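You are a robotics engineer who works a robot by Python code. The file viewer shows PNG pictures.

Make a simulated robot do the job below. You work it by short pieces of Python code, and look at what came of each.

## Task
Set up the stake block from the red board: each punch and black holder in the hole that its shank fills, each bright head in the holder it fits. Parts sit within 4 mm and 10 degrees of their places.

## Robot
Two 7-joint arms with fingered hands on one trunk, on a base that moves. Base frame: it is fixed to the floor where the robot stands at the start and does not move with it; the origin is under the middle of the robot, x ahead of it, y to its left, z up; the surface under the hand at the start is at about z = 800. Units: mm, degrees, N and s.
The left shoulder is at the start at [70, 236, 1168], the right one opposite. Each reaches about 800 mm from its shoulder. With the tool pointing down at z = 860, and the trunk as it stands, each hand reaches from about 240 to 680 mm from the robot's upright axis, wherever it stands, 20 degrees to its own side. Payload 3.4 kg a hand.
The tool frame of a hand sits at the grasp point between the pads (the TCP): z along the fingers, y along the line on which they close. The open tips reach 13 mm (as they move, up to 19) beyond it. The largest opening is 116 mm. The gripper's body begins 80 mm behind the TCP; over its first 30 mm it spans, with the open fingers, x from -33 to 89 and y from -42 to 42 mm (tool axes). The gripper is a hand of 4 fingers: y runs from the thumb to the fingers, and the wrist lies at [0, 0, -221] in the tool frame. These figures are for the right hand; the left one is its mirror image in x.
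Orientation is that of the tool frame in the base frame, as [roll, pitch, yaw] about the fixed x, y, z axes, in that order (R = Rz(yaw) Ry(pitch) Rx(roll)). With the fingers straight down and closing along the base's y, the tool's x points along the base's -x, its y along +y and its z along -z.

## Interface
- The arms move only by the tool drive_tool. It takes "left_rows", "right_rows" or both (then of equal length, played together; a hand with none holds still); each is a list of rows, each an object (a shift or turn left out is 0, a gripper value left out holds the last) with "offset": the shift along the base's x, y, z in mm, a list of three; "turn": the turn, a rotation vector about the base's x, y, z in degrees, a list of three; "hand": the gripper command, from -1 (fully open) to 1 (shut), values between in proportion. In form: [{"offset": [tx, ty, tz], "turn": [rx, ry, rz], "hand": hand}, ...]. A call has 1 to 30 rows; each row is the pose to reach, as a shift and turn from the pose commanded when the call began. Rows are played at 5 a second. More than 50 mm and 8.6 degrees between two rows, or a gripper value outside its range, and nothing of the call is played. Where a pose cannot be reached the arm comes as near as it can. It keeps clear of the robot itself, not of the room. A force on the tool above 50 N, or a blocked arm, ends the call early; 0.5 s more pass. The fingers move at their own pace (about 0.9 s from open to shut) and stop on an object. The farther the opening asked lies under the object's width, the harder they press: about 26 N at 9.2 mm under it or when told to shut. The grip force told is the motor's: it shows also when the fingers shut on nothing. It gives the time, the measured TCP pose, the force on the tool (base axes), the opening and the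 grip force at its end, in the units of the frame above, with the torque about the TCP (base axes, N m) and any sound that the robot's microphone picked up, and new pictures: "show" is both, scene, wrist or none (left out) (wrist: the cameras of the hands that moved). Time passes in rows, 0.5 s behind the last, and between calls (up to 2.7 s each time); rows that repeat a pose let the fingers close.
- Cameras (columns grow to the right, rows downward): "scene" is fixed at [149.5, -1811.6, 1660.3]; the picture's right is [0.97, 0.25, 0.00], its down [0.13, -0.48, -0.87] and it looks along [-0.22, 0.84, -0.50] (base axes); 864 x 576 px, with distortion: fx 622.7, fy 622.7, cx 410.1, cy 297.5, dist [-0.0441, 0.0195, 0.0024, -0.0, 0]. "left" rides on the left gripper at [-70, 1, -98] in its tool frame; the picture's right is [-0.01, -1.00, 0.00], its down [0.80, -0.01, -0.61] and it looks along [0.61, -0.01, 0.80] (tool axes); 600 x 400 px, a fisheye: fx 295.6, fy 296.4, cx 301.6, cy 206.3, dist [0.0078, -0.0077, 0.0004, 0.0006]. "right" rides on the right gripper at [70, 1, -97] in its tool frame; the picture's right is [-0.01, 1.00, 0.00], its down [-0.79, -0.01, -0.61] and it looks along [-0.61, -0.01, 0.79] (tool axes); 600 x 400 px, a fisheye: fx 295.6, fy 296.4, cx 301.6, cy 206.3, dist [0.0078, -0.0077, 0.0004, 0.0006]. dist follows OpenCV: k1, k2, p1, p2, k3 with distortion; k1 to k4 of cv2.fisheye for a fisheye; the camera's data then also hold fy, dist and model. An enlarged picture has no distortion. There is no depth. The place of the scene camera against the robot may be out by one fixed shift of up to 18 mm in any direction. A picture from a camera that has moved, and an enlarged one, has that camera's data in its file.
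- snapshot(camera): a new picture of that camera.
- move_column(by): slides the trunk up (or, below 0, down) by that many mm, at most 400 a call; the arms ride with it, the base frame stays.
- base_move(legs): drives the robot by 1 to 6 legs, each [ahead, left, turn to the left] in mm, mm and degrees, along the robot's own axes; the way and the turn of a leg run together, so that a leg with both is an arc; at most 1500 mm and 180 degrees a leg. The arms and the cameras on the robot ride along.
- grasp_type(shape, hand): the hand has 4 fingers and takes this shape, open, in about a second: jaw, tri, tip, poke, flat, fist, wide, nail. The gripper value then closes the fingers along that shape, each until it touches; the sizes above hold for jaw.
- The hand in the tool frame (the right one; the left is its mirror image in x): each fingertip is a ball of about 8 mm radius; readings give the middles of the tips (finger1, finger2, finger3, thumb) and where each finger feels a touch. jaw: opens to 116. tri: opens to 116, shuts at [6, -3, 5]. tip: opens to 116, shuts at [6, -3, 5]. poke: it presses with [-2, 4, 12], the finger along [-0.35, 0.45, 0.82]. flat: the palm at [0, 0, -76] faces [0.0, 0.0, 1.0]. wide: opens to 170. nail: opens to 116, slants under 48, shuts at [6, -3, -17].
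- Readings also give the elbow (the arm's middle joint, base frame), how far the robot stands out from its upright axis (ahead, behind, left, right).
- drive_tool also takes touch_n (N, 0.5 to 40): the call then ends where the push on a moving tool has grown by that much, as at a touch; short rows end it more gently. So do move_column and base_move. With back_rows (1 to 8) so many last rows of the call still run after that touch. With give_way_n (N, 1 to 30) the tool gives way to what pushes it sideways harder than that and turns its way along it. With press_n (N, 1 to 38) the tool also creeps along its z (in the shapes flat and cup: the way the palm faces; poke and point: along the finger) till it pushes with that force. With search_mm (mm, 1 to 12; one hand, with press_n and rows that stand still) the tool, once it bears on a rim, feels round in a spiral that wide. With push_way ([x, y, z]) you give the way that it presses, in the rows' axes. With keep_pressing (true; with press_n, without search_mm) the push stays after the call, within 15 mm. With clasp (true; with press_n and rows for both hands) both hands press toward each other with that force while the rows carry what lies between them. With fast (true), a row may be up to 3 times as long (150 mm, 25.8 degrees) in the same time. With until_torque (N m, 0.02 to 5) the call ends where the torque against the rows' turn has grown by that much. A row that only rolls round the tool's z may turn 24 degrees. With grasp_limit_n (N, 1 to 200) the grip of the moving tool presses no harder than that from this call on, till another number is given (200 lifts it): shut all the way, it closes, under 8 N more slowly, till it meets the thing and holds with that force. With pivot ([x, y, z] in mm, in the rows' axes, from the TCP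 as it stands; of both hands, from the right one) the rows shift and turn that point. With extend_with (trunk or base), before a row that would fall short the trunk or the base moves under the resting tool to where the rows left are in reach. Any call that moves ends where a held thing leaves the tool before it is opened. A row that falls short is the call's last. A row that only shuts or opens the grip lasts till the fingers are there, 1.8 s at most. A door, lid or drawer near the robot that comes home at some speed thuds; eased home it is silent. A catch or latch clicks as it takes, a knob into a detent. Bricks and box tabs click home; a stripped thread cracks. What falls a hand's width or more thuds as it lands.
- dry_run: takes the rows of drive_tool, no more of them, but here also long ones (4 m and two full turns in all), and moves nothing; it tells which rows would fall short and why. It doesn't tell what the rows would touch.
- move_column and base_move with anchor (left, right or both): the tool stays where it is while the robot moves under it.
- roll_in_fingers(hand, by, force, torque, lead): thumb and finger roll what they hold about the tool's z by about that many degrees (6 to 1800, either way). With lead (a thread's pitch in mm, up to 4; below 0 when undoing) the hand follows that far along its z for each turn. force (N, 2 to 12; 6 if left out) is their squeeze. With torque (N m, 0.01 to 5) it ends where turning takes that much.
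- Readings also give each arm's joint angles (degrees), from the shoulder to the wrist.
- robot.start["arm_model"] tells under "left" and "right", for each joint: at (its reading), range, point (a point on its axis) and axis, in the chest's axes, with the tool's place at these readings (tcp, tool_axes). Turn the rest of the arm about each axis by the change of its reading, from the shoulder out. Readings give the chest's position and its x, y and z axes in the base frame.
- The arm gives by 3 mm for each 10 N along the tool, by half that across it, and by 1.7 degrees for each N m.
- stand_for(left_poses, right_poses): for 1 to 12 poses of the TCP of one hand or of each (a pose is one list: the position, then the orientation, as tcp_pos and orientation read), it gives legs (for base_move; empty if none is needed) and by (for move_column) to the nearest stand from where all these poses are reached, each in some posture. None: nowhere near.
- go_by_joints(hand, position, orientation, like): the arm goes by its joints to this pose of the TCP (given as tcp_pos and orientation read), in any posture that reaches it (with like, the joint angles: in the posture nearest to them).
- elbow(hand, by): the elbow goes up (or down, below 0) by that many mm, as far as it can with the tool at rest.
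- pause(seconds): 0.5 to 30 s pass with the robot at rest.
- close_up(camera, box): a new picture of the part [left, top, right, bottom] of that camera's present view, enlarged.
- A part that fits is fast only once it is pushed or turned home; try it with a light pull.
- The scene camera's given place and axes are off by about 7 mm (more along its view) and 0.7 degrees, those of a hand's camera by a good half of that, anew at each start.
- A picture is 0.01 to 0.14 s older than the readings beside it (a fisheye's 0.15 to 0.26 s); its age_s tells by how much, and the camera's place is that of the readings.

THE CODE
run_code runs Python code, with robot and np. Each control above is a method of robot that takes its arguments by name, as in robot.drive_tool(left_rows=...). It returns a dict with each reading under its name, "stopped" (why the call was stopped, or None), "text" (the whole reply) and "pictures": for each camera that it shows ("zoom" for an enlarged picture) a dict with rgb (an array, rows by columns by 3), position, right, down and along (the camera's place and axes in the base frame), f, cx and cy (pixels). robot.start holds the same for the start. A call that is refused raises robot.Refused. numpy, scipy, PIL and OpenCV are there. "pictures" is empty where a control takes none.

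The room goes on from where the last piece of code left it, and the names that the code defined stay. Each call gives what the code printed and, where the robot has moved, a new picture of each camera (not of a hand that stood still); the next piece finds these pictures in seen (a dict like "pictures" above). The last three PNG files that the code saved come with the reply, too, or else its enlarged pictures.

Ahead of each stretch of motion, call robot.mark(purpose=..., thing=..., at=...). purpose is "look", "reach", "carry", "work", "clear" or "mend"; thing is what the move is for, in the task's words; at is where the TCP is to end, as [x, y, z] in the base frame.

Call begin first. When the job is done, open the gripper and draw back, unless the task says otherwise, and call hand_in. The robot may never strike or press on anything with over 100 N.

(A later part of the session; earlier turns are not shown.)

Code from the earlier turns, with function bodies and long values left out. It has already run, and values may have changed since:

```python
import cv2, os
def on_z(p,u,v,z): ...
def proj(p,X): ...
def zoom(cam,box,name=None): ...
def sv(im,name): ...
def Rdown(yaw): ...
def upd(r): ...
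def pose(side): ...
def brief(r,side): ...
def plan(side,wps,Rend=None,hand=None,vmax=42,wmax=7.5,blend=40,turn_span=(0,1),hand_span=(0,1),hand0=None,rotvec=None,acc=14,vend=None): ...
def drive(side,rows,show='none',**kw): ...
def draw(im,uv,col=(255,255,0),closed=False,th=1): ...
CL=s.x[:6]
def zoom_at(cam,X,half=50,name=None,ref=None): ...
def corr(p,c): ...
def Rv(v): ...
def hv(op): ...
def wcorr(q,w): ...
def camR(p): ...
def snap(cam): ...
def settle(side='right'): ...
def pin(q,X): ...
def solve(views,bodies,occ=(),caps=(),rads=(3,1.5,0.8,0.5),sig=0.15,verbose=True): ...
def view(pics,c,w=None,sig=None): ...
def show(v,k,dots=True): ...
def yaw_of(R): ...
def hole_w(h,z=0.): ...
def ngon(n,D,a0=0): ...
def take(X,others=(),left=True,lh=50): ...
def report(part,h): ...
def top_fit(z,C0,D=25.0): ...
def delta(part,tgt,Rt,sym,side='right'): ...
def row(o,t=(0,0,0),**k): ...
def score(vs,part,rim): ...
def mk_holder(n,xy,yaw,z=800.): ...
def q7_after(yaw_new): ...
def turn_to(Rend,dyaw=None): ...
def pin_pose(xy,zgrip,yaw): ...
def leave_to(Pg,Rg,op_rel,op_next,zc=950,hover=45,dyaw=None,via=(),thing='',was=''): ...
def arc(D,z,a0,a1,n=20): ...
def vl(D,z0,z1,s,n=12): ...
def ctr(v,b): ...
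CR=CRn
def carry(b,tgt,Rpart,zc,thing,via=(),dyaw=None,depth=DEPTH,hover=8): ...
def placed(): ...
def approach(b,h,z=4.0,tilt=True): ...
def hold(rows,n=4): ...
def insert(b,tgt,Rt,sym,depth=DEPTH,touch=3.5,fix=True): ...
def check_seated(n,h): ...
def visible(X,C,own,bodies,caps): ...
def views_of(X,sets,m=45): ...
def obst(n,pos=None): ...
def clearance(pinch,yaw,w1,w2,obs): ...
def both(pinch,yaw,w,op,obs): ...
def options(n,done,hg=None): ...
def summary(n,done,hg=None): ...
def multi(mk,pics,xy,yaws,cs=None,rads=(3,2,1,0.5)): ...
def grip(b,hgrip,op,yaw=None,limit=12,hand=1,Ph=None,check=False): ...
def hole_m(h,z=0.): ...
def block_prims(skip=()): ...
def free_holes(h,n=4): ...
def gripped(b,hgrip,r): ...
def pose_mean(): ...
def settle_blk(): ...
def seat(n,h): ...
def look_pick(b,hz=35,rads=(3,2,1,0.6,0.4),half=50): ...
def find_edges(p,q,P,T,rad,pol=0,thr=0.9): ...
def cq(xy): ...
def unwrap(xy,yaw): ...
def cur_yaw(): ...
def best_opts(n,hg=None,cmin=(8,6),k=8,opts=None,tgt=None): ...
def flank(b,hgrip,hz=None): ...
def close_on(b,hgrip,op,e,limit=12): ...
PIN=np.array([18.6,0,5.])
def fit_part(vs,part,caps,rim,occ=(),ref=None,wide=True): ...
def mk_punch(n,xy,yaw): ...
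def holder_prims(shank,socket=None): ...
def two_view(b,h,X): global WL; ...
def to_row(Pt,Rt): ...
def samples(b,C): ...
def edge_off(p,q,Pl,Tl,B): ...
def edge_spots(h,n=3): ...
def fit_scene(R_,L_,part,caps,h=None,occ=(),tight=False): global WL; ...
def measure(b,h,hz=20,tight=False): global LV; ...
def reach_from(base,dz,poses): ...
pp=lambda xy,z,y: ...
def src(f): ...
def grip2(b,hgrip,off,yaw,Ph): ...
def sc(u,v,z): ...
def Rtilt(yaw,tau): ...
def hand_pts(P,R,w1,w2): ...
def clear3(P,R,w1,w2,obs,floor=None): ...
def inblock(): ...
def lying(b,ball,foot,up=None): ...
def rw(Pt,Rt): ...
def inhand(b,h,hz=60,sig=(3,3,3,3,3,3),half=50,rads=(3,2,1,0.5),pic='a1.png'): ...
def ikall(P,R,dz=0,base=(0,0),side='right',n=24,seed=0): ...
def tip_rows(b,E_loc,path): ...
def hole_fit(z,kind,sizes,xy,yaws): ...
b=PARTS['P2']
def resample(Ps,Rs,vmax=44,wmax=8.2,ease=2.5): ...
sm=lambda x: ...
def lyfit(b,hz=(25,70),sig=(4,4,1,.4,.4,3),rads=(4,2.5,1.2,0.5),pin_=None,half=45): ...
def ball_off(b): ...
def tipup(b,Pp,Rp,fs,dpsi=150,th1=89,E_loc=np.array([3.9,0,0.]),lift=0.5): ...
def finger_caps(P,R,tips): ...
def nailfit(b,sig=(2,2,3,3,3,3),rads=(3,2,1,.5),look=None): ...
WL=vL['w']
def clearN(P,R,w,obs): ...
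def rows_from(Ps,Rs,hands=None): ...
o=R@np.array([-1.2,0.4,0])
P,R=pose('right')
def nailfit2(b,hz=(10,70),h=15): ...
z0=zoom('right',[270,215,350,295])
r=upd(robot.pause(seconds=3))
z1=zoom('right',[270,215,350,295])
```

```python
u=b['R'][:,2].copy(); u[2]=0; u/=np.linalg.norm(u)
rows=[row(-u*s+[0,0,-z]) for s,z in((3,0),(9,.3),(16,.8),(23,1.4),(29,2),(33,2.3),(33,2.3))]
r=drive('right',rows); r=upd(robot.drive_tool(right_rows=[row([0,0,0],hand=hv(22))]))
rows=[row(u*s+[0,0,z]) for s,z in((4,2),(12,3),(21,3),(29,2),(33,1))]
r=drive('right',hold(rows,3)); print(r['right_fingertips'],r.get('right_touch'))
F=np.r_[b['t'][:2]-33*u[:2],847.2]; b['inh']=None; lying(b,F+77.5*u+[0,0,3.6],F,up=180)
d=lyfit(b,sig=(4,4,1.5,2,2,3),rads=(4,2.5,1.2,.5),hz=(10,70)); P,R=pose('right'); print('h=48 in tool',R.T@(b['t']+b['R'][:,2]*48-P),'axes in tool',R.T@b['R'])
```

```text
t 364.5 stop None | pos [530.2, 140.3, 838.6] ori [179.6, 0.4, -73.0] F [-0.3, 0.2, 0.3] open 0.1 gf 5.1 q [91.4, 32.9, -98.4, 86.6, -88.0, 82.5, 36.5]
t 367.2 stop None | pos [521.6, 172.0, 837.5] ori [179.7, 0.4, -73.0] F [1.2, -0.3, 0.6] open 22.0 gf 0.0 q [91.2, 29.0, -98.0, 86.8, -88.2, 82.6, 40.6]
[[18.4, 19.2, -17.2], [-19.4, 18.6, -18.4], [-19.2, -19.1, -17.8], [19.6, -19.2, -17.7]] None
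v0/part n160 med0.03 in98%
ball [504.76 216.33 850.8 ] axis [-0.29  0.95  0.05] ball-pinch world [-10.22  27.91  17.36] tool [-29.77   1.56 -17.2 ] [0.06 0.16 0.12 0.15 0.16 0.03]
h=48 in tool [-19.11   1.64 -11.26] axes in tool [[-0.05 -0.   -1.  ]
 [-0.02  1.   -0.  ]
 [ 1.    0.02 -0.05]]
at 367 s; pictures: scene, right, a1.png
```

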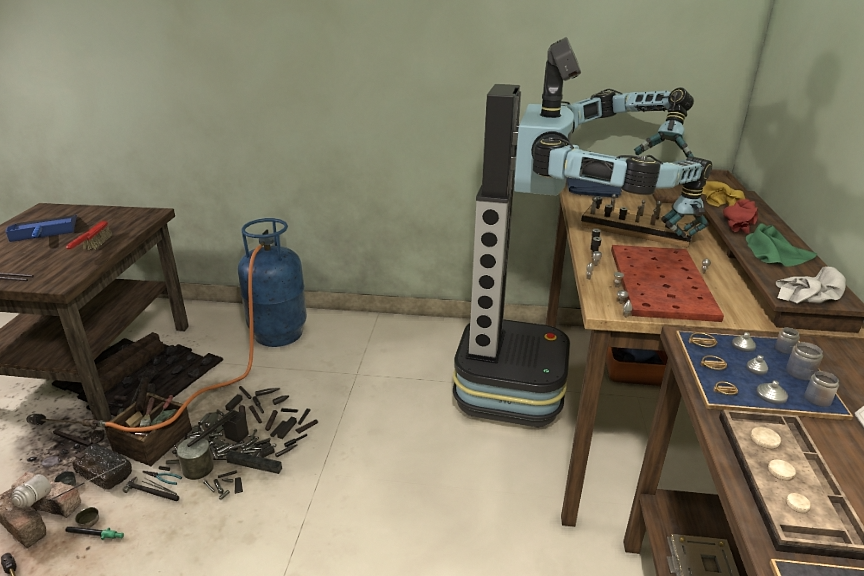

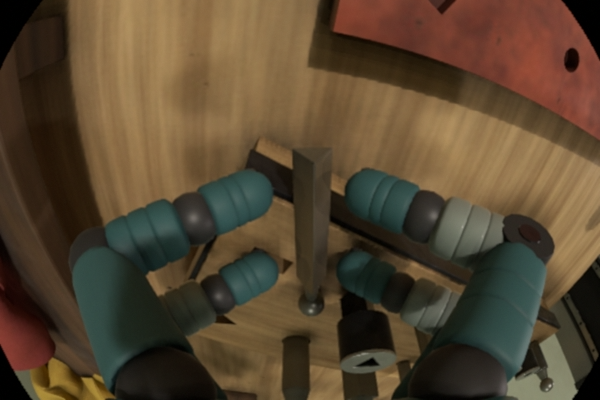

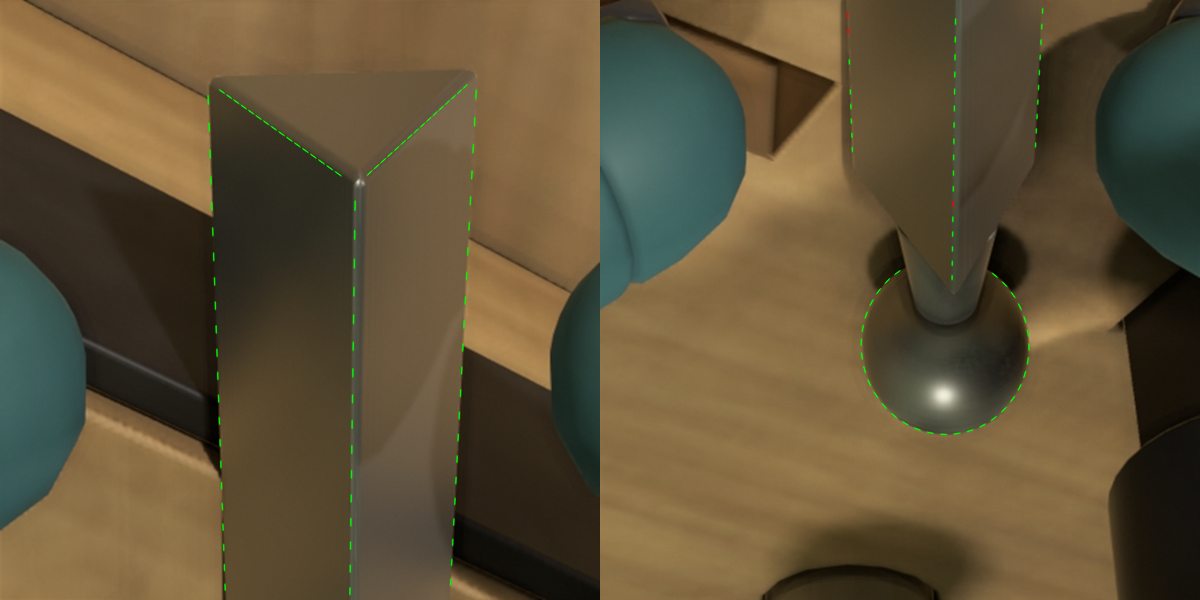

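```python
P,R=pose('right'); t=R@np.array([0,-2.7,0.]); dR=Rv(t); c=R@np.array([-19,0,-9.]); o=R@np.array([1.5,1.6,0])+c-dR@c; print((dR@R)[:,0],o)
r=drive('right',[row(o*.5,t*.5,hand=hv(16)),row(o,t,hand=hv(16)),row(o,t)])
r=drive('right',[row([0,0,0])]*5,press_n=3); print(r['right_fingertips'],r.get('right_touch'))
r=drive('right',[row([0,0,0],hand=1)]*5,press_n=3,grasp_limit_n=7); print(r['right_fingertips'],r.get('right_touch'))
d=lyfit(b,sig=(3,3,2,2,2,2),rads=(3,2,1,.5),hz=(10,60)); P,R=pose('right'); print('h=48 in tool',R.T@(b['t']+b['R'][:,2]*48-P),'axes in tool',R.T@b['R'])
```

```text
[ 0.3  -0.95 -0.05] [-1.22 -1.48 -0.88]
t 368.3 stop None | pos [520.5, 169.5, 836.9] ori [179.5, 2.7, -73.0] F [0.2, -0.3, 0.9] open 15.7 gf 0.1 q [90.5, 30.6, -97.2, 87.2, -87.1, 81.6, 39.2]
t 369.5 stop None | pos [520.4, 171.4, 834.6] ori [179.7, 2.7, -73.2] F [-0.1, -0.8, 3.6] open 15.8 gf 0.0 q [90.2, 30.4, -97.3, 86.9, -87.3, 81.2, 39.2]
[[19.0, 15.8, -16.8], [-19.1, 16.2, -17.5], [-18.9, -16.2, -18.6], [19.1, -16.0, -16.6]] [None, [-15.0, 12.4, -9.3], [-13.6, -13.5, -8.5], None]
t 371.2 stop None | pos [520.8, 170.1, 834.4] ori [179.6, 2.7, -73.1] F [0.3, 0.6, 2.5] open 3.9 gf 4.9 q [90.2, 30.6, -97.3, 87.2, -87.3, 81.3, 39.3]
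[[18.8, 8.9, -18.4], [-18.7, 9.2, -17.9], [-19.4, -9.5, -18.2], [19.0, -8.8, -18.3]] [[19.2, 3.4, -13.7], [-16.6, 4.7, -11.7], [-18.3, -3.9, -14.0], [19.2, -3.8, -15.0]]
v0/part n95 med0.03 in95%
ball [504.88 217.27 848.77] axis [-0.29  0.96 -0.02] ball-pinch world [-9.07 30.66 18.85] tool [-32.77  -0.28 -17.42] [0.13 0.39 0.23 0.22 0.25 0.04]
h=48 in tool [-22.14  -0.27 -14.87] axes in tool [[ 0.07  0.   -1.  ]
 [-0.02  1.   -0.  ]
 [ 1.    0.02  0.07]]
at 371 s; pictures: scene, right, a1.png
```

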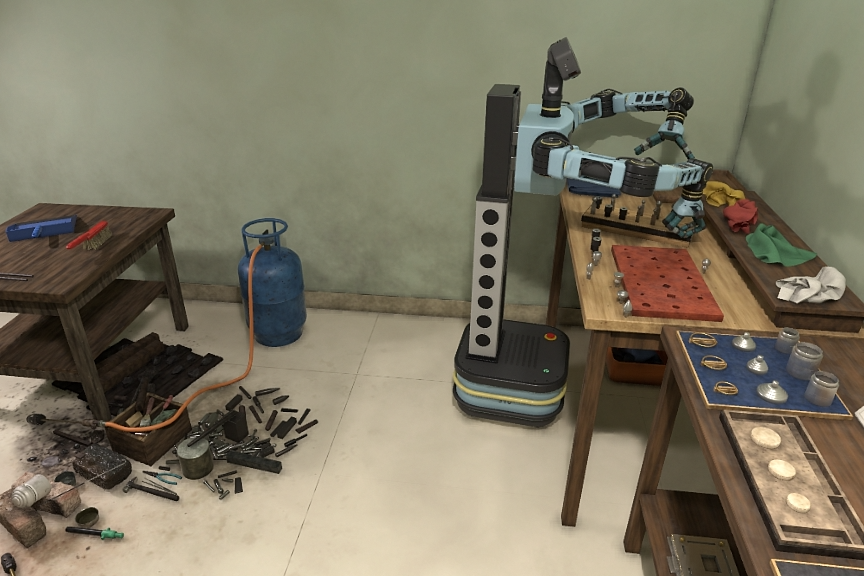

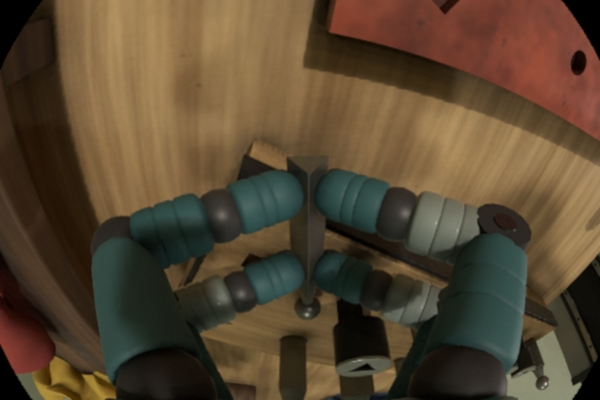

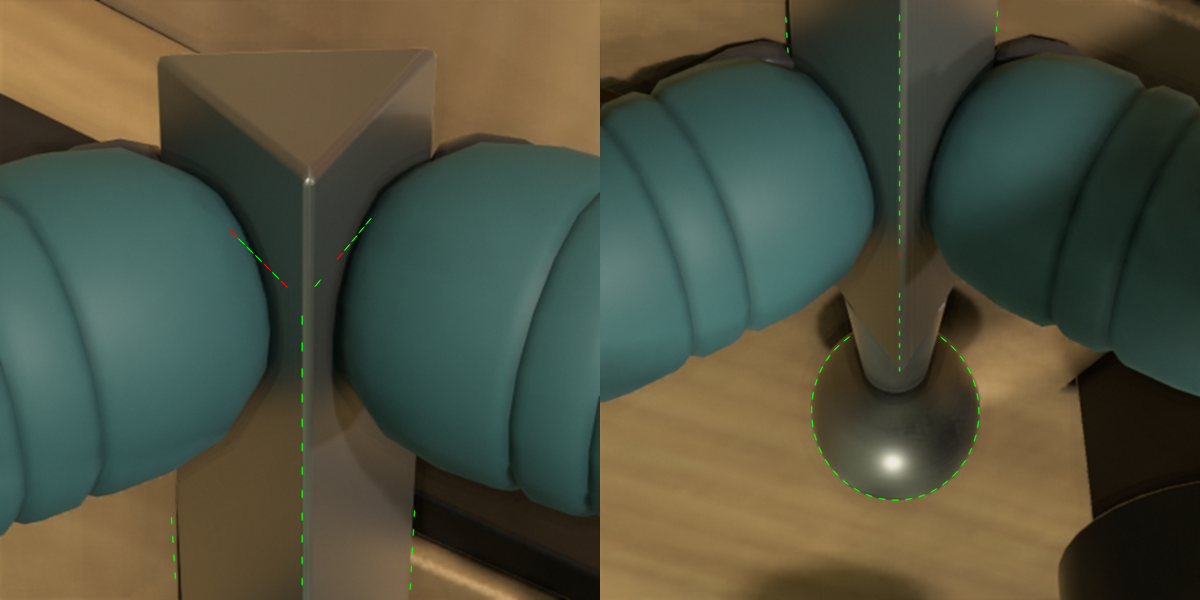

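```python
b['inh']=(np.array([27.3,-0.2,-13.3]),np.array([[0,0,-1.],[0,1,0],[1,0,0]]))
r=drive('right',hold([row([0,0,3]),row([0,0,7])],4)); print(r['right_fingertips'],r.get('right_touch'))
nailfit2(b,hz=(3,60),h=46)
```

```text
t 372.5 stop None | pos [519.6, 169.2, 840.2] ori [179.6, 2.7, -73.0] F [0.3, 0.6, -0.9] open 3.9 gf 4.9 q [90.6, 30.6, -97.0, 87.3, -87.0, 81.9, 39.4]
[[18.9, 9.6, -18.4], [-18.6, 9.9, -18.1], [-19.4, -9.5, -18.2], [19.0, -8.8, -18.3]] [[19.1, 4.9, -14.5], [-17.0, 5.0, -12.9], [-17.8, -4.9, -13.3], [18.5, -3.2, -13.4]]
v0/part n91 med0.04 in86%
ball [505.35 217.17 855.02] axis [-0.3   0.95 -0.02] ball-pinch world [-8.92 29.79 19.33] tool [-31.94  -0.21 -17.91] [0.14 0.43 0.25 0.24 0.31 0.05]
grip point in tool [-19.31  -0.25 -15.48] axis in tool [0.06 3.77] roll -1.5927932451659539 foot [528.39 143.19 856.63]
at 373 s; pictures: scene, right, a1.png, a2.png
```

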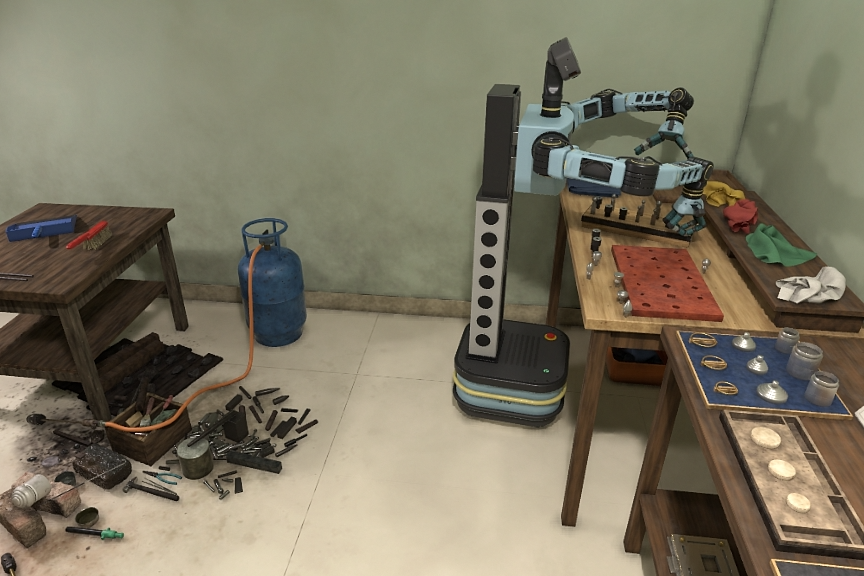

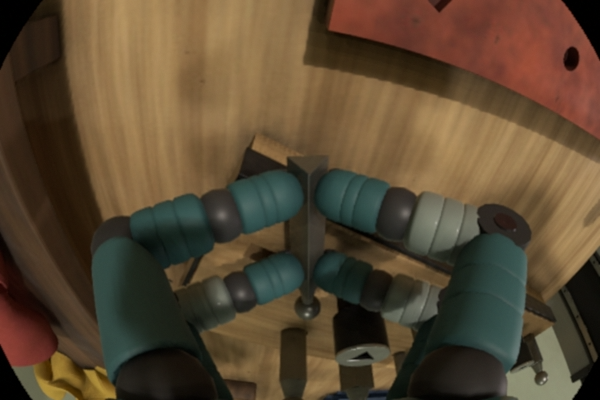

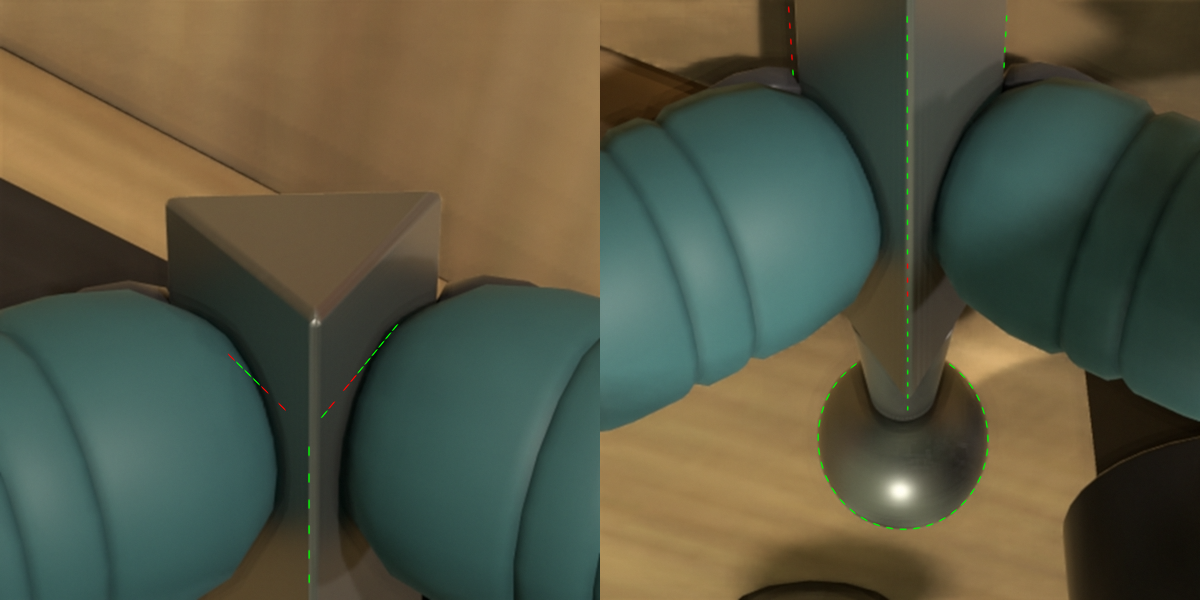

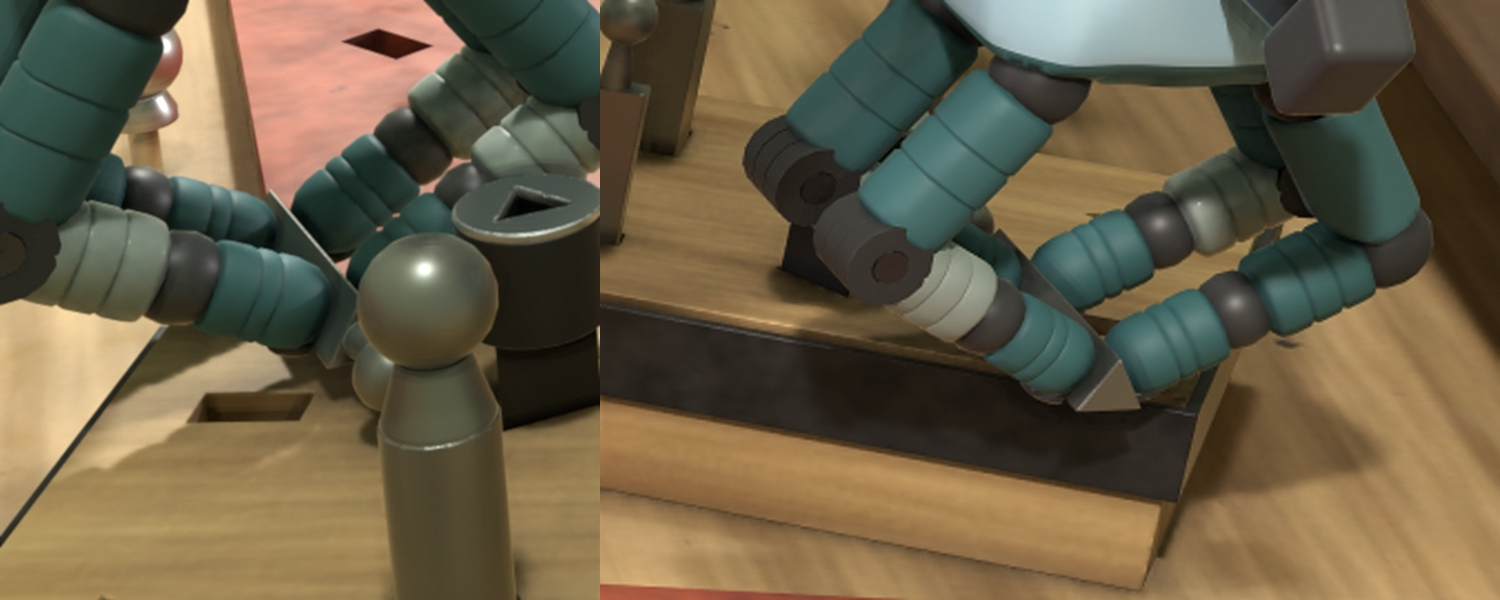

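```python
q=corr(settle(),CR); zc_=zoom('right',[310,0,410,100]); e0=on_z(q,329,31,819.5); e1=on_z(q,590,121,819.5); print(e0,e1)
ed=(e0-e1)/np.linalg.norm(e0-e1); nrm=np.array([-ed[1],ed[0],0]); print(np.degrees(np.arctan2(nrm[1],nrm[0])))
EDGE=e0-ed*((e0[0]-462)/ed[0]); print(EDGE)
b['inh']=(np.array([29,-0.2,-13.5]),np.array([[0,0,-1.],[0,1,0],[1,0,0]]))
P,R=pose('right'); Rg=Rdown(np.degrees(np.arctan2(-nrm[1],-nrm[0]))); F=EDGE-nrm*55; Pg=F-Rg@b['inh'][0]; Pg[2]=819.5-8.7+3.5; print(Pg)
sv(zc_['rgb'],'a2.png')
rows=plan('right',[P-u*62+[0,0,2],Pg+[0,0,14],Pg],Rg,vmax=17,acc=6,blend=[25,12],turn_span=(0.3,0.9)); print(len(rows))
r=drive('right',hold(rows,2)); print(r['right_fingertips'],r.get('right_touch'))
```

```text
[530.91 105.39 819.5 ] [379.86  80.81 819.5 ]
99.24055009615076
[462.    94.18 819.5 ]
[465.98  68.48 814.3 ]
11
t 376.0 stop None | pos [466.1, 67.8, 814.4] ori [179.7, 0.2, -80.8] F [0.1, -0.6, -0.5] open 3.5 gf 5.3 q [89.3, 52.6, -99.7, 107.3, -93.2, 80.3, 45.9]
[[18.8, 8.9, -18.3], [-18.7, 9.5, -18.0], [-19.4, -9.5, -18.2], [19.0, -8.8, -18.3]] [[19.4, 5.0, -13.6], [-17.3, 5.3, -13.7], [-17.4, -4.6, -13.5], [19.4, -3.9, -14.4]]
at 376 s; pictures: scene, right, a2.png
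```

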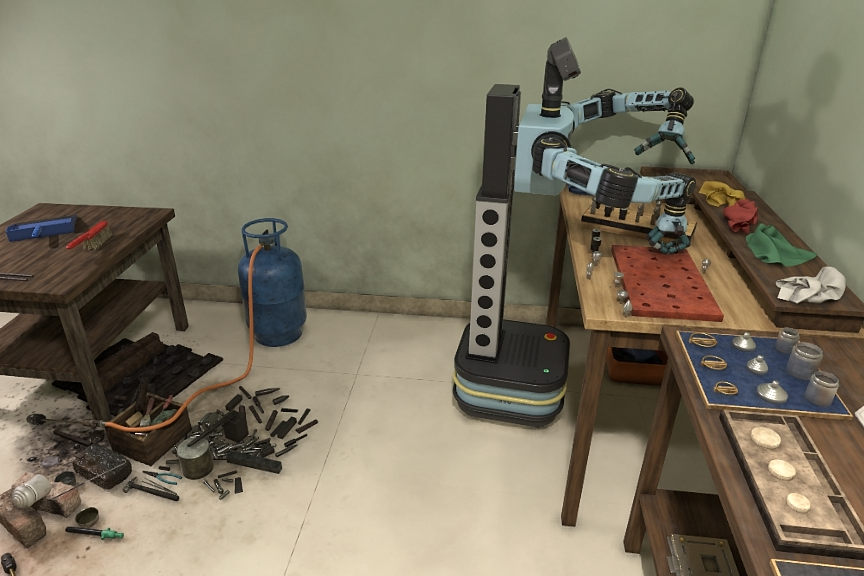

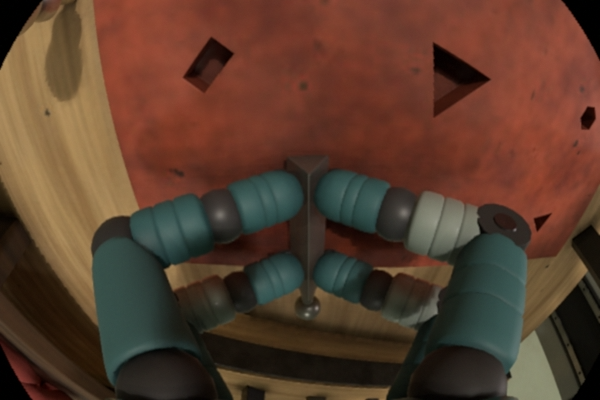

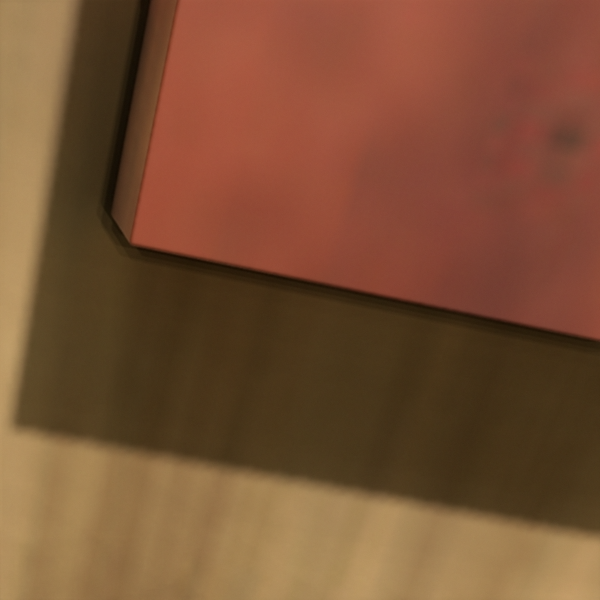

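```python
q=corr(settle(),CR); P,R=pose('right'); z=zoom('right',[180,200,440,330]); qz=corr(z,CR); im=z['rgb'].copy()
for h in (41,50,55,60):
    pts=np.array([P+R@np.array([29-h,y,0]) for y in(-70,70)]); pts[:,2]=819.5; draw(im,list(proj(qz,pts)),(0,255,0) if h!=55 else (255,255,0))
sv(im,'a1.png')
```

```text
at 376 s; pictures: a1.png
```

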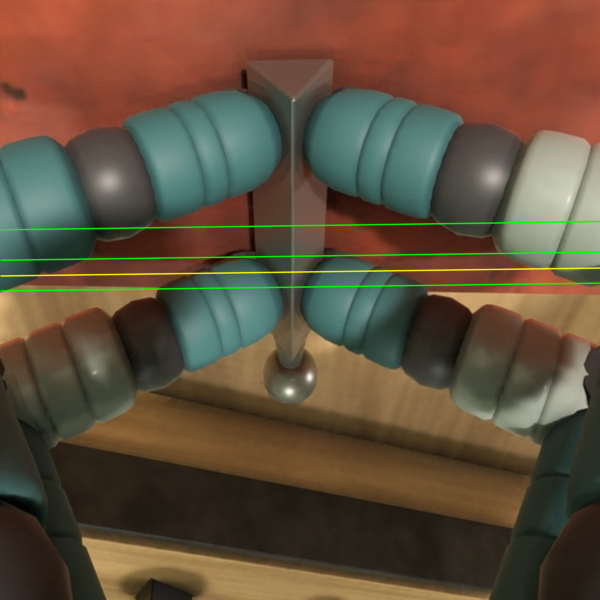

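```python
o=R@np.array([-2,0,0.])
r=drive('right',[row(o*f+[0,0,-z]) for f,z in((.6,1),(1,2),(1,2.8),(1,3.6),(1,4.4),(1,5.2))],touch_n=1.5)
settle(); P,R=pose('right'); F=P+R@b['inh'][0]; F[2]=823.4; u=-R[:,0].copy(); u[2]=0; u/=np.linalg.norm(u); b['inh']=None; lying(b,F+77.5*u,F,up=180)
r=upd(robot.drive_tool(right_rows=[row([0,0,0.5],hand=hv(24))]))
Pg,Rg=pin_pose(F+77.5*u,823.4,yaw_of(R)); Ph=Pg+[0,0,42]
r=drive('right',plan('right',[P+[0,0,26],Ph],Rg,vmax=25,blend=18))
r=upd(robot.grasp_type(shape='tip',hand='right'))
r=drive('right',[row([0,0,-z],hand=hv(op)) for z,op in((0,80),(0,50),(2,26),(8,24),(14,24))]+[row([0,0,-17],hand=hv(24))]*4); print(r['right_fingertips'])
def ballfit(b,sig=(3,3,1,.4,.4,3),rads=(4,2.5,1.2,.5),hz=(20,70)):
    d=lyfit(b,hz=hz,sig=sig,rads=rads); P,R=pose('right'); d=b['t']+b['R'][:,2]*b['zc']-(P+R@PIN); print('ball - PIN (tool)',R.T@d,'axis in tool',R.T@b['R'][:,2]); return d
d=ballfit(b)
```

```text
t 377.8 stop stopped in row 6 (right hand): the force on the tool changed by as much as was asked; the commanded pose now lies on the row's line, as far along as the tool got | pos [466.0, 72.4, 811.8] ori [179.7, 0.2, -80.8] F [-0.4, 0.4, 0.2] open 3.2 gf 4.8 q [88.8, 51.9, -99.7, 107.0, -93.6, 80.0, 46.3]
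t 380.5 stop None | pos [457.3, 134.3, 871.4] ori [-179.8, 0.0, -81.0] F [0.1, 0.2, 0.6] open 23.3 gf 0.0 q [93.5, 43.6, -94.7, 108.9, -88.6, 86.8, 56.1]
t 384.5 stop None | pos [454.7, 135.0, 853.4] ori [-179.8, 0.1, -80.9] F [0.4, 0.1, 0.0] open 24.5 gf 0.2 q [91.7, 43.5, -95.8, 108.9, -90.6, 84.9, 56.3]
[[18.9, 20.3, 5.0], [-19.0, 20.2, 4.8], [-18.3, -20.0, 4.8], [18.7, -19.3, 4.6]]
v0/part n114 med0.04 in100%
ball [457.73 119.03 822.7 ] axis [-0.15  0.99 -0.  ] ball-pinch world [  7.29 -34.03 -25.07] tool [34.8  -1.59 25.01] [0.04 0.17 0.34 0.35 0.17 0.04]
ball - PIN (tool) [-2.6  -1.59 24.51] axis in tool [-1.   -0.01  0.  ]
at 385 s; pictures: scene, right, a1.png
```

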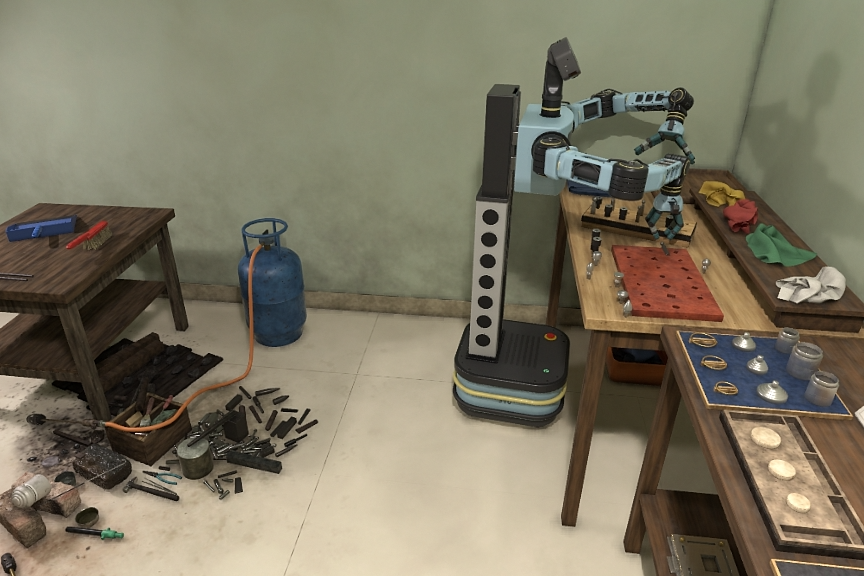

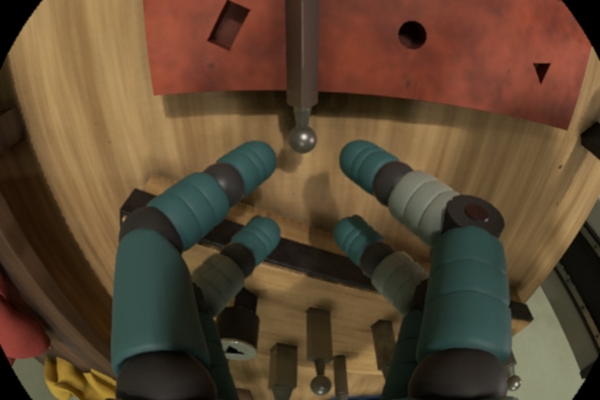

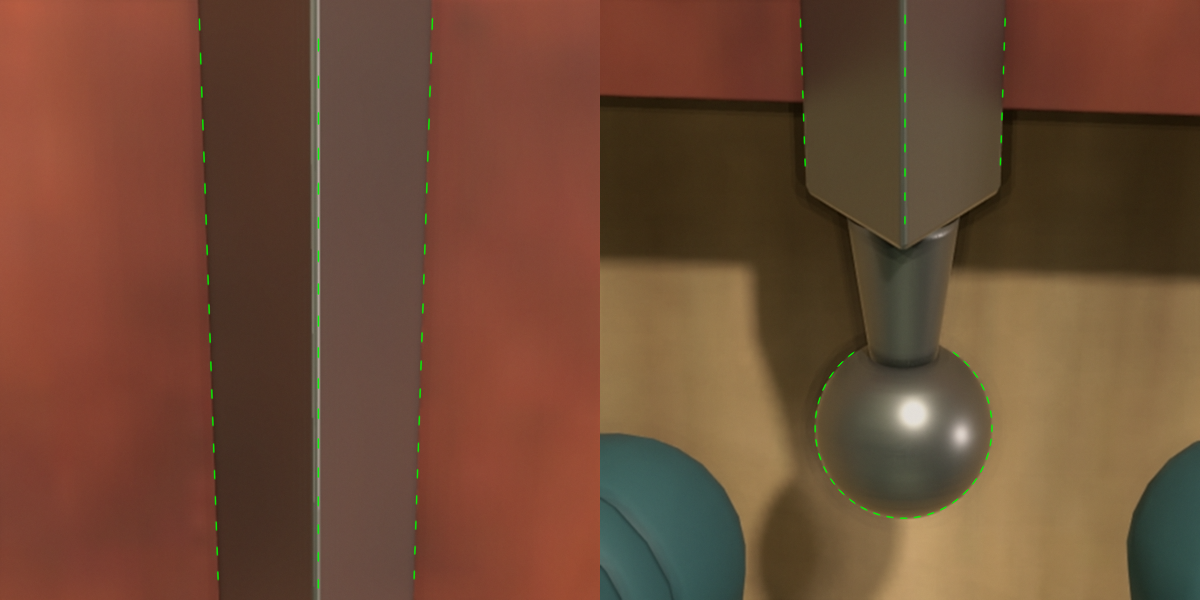

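```python
PB=np.array([18.9,0,3.4]); P,R=pose('right'); o=b['t']+b['R'][:,2]*b['zc']-(P+R@PB); print(o)
rows=[row(o*[.6,.6,.3]),row(o*[1,1,.7]),row(o*[1,1,.93],hand=hv(19))]+[row(o,hand=hv(19))]*4
r=drive('right',rows); d=ballfit(b,sig=(2,2,2,.4,.4,1),rads=(3,2,1,.5),hz=(45,75)); print(r['right_fingertips'],r.get('right_touch'))
```

```text
[  1.26   3.19 -26.1 ]
t 386.0 stop None | pos [457.7, 139.4, 826.7] ori [-179.8, 0.1, -80.9] F [0.0, 0.3, -0.2] open 18.8 gf 0.1 q [89.0, 42.2, -97.3, 107.5, -93.3, 82.4, 56.4]
v0/part n93 med0.03 in100%
ball [458.03 118.1  823.01] axis [-0.15  0.99 -0.  ] ball-pinch world [  5.04 -37.77   0.8 ] tool [38.09  1.09 -0.86] [0.05 0.17 0.29 0.36 0.19 0.06]
ball - PIN (tool) [ 0.69  1.09 -1.36] axis in tool [-1.   -0.01  0.  ]
[[19.1, 17.8, 4.5], [-19.6, 17.3, 5.2], [-19.1, -17.7, 4.3], [18.9, -17.2, 4.7]] None
at 386 s; pictures: scene, right, a1.png
```

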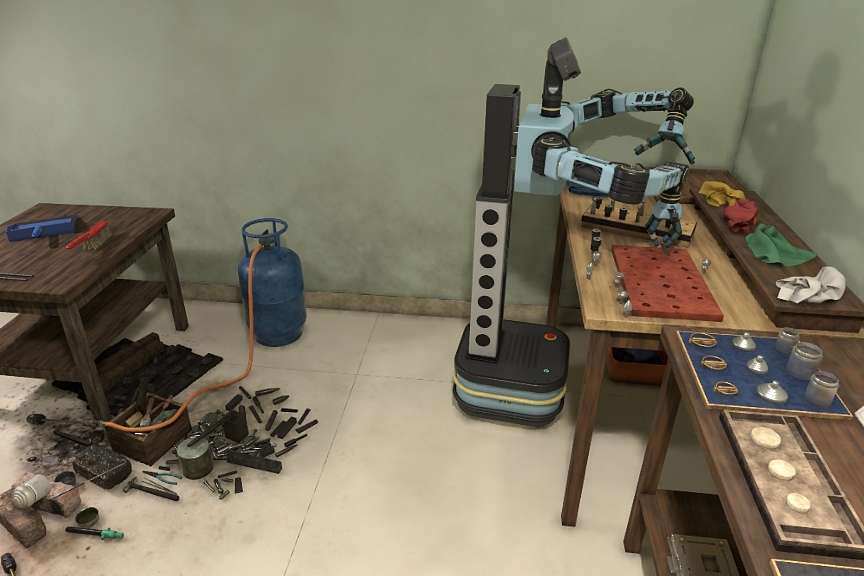

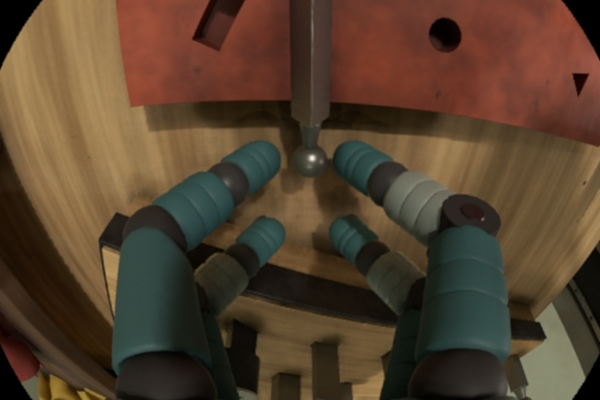

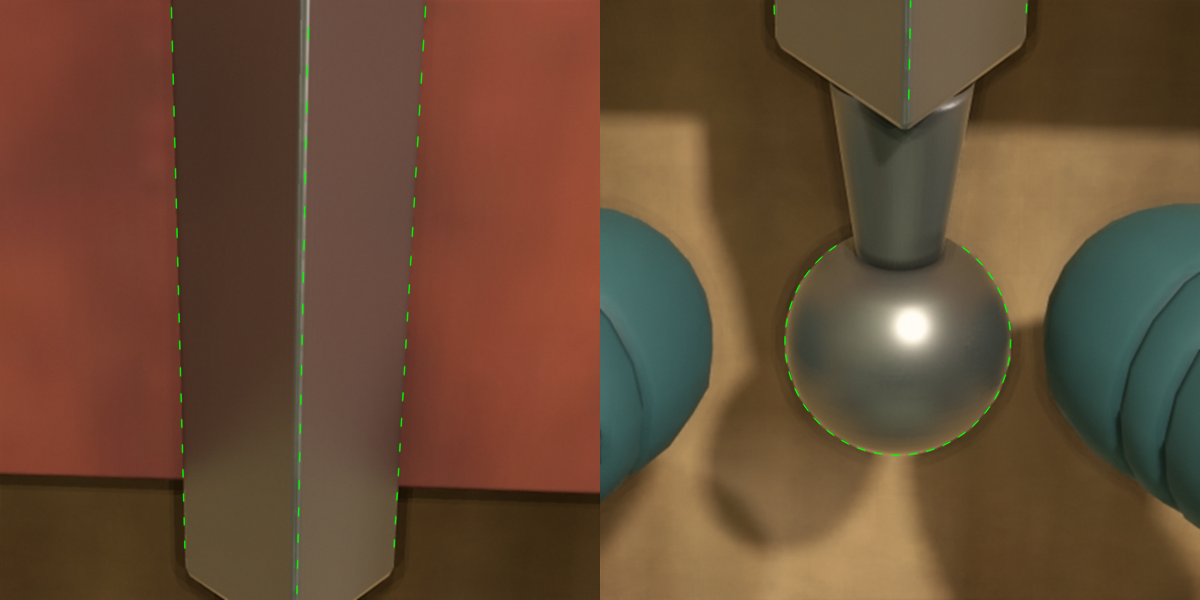

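```python
P,R=pose('right'); o=R@np.array([0.2,1.1,0.0])
r=drive('right',[row(o)]*2+[row(o,hand=1)]*6,grasp_limit_n=9); d=ballfit(b,sig=(2,2,1,1,.4,2),rads=(1.5,.8,.5),hz=(45,75)); print(r['right_fingertips'],r.get('right_touch'))
```

```text
t 388.1 stop None | pos [455.0, 139.7, 827.2] ori [-179.8, 0.1, -80.9] F [-0.2, 0.8, -0.6] open 2.4 gf 9.0 q [89.1, 42.4, -97.3, 107.9, -93.3, 82.4, 56.7]
v0/part n75 med0.05 in100%
ball [456.77 118.74 824.74] axis [-0.18  0.98  0.02] ball-pinch world [  4.32 -37.66   1.88] tool [37.86  1.85 -2.  ] [0.08 0.31 0.47 0.74 0.21 0.1 ]
ball - PIN (tool) [ 0.46  1.85 -2.5 ] axis in tool [-1.    0.02 -0.02]
[[18.7, 12.4, 5.1], [-19.0, 5.0, 3.9], [-19.0, -7.1, 3.7], [19.4, -10.3, 5.5]] [[18.7, 8.3, 3.8], None, None, [18.4, -4.5, 2.8]]
at 388 s; pictures: scene, right, a1.png
```

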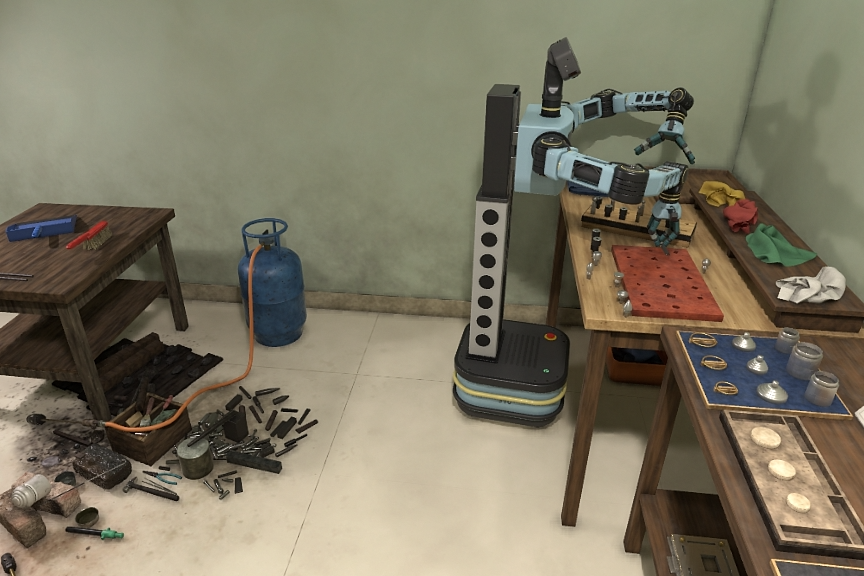

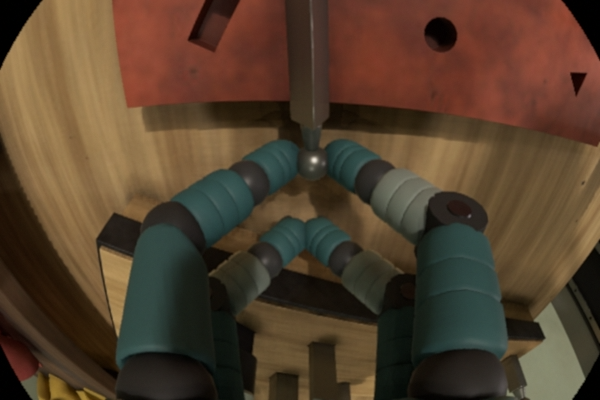

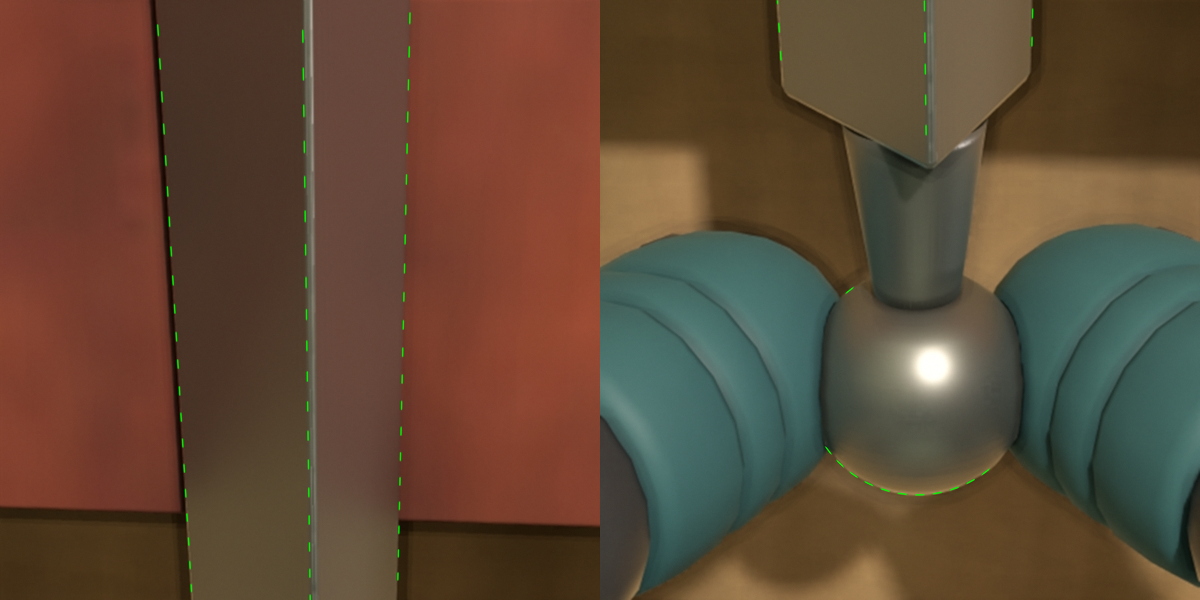

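```python
settle(); P,R=pose('right'); B0=b['t']+b['R'][:,2]*77.5; u=b['R'][:,2].copy(); u[2]=0; u/=np.linalg.norm(u)
E0=B0-77.5*u; E0[2]=819.5; BIN=R.T@(B0-P)
def ball_at(th): th=np.radians(th); return E0+77.5*(np.cos(th)*u+[0,0,np.sin(th)])+3.9*(-np.sin(th)*u+[0,0,np.cos(th)])
rows=[row(ball_at(th)-ball_at(1)) for th in (2.5,5,8.5,12.5,16.5,20.5,24.5,28.5,32,35)]
r=drive('right',hold(rows,3)); print(r['right_fingertips'],r.get('right_touch'))
settle(); P,R=pose('right'); Bc=P+R@BIN; lying(b,Bc,E0+3.9*np.array([*(-np.sin(.6)*u[:2]),np.cos(.6)]),up=180)
d=ballfit(b,sig=(2,2,2,5,2,2),rads=(4,2.5,1.2,.5),hz=(25,75)); print(b['t'],np.degrees(np.arcsin(b['R'][2,2])))
X=b['t']+b['R'][:,2]*45; z2=zoom_at('scene',X+[12,5,0],22); sv(z2['rgb'],'a2.png')
```

```text
t 390.8 stop None | pos [458.4, 121.7, 869.0] ori [-179.8, 0.2, -80.9] F [0.1, -0.5, -0.2] open 2.4 gf 8.9 q [93.4, 45.5, -95.3, 109.0, -88.9, 86.1, 54.2]
[[18.7, 12.4, 5.1], [-19.0, 5.0, 3.9], [-19.0, -7.1, 3.7], [19.4, -10.3, 5.5]] [[17.3, 8.6, 4.0], None, None, [18.5, -3.0, 2.4]]
v0/part n71 med0.02 in94%
ball [459.24 102.15 867.06] axis [-0.2   0.96  0.18] ball-pinch world [  4.4  -38.57   2.93] tool [38.77  1.82 -3.04] [0.1  0.44 0.7  1.06 0.3  0.12]
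ball - PIN (tool) [ 1.37  1.82 -3.54] axis in tool [-0.98  0.05 -0.18]
[474.99  27.63 852.75] 10.63770313181948
at 391 s; pictures: scene, right, a1.png, a2.png
```

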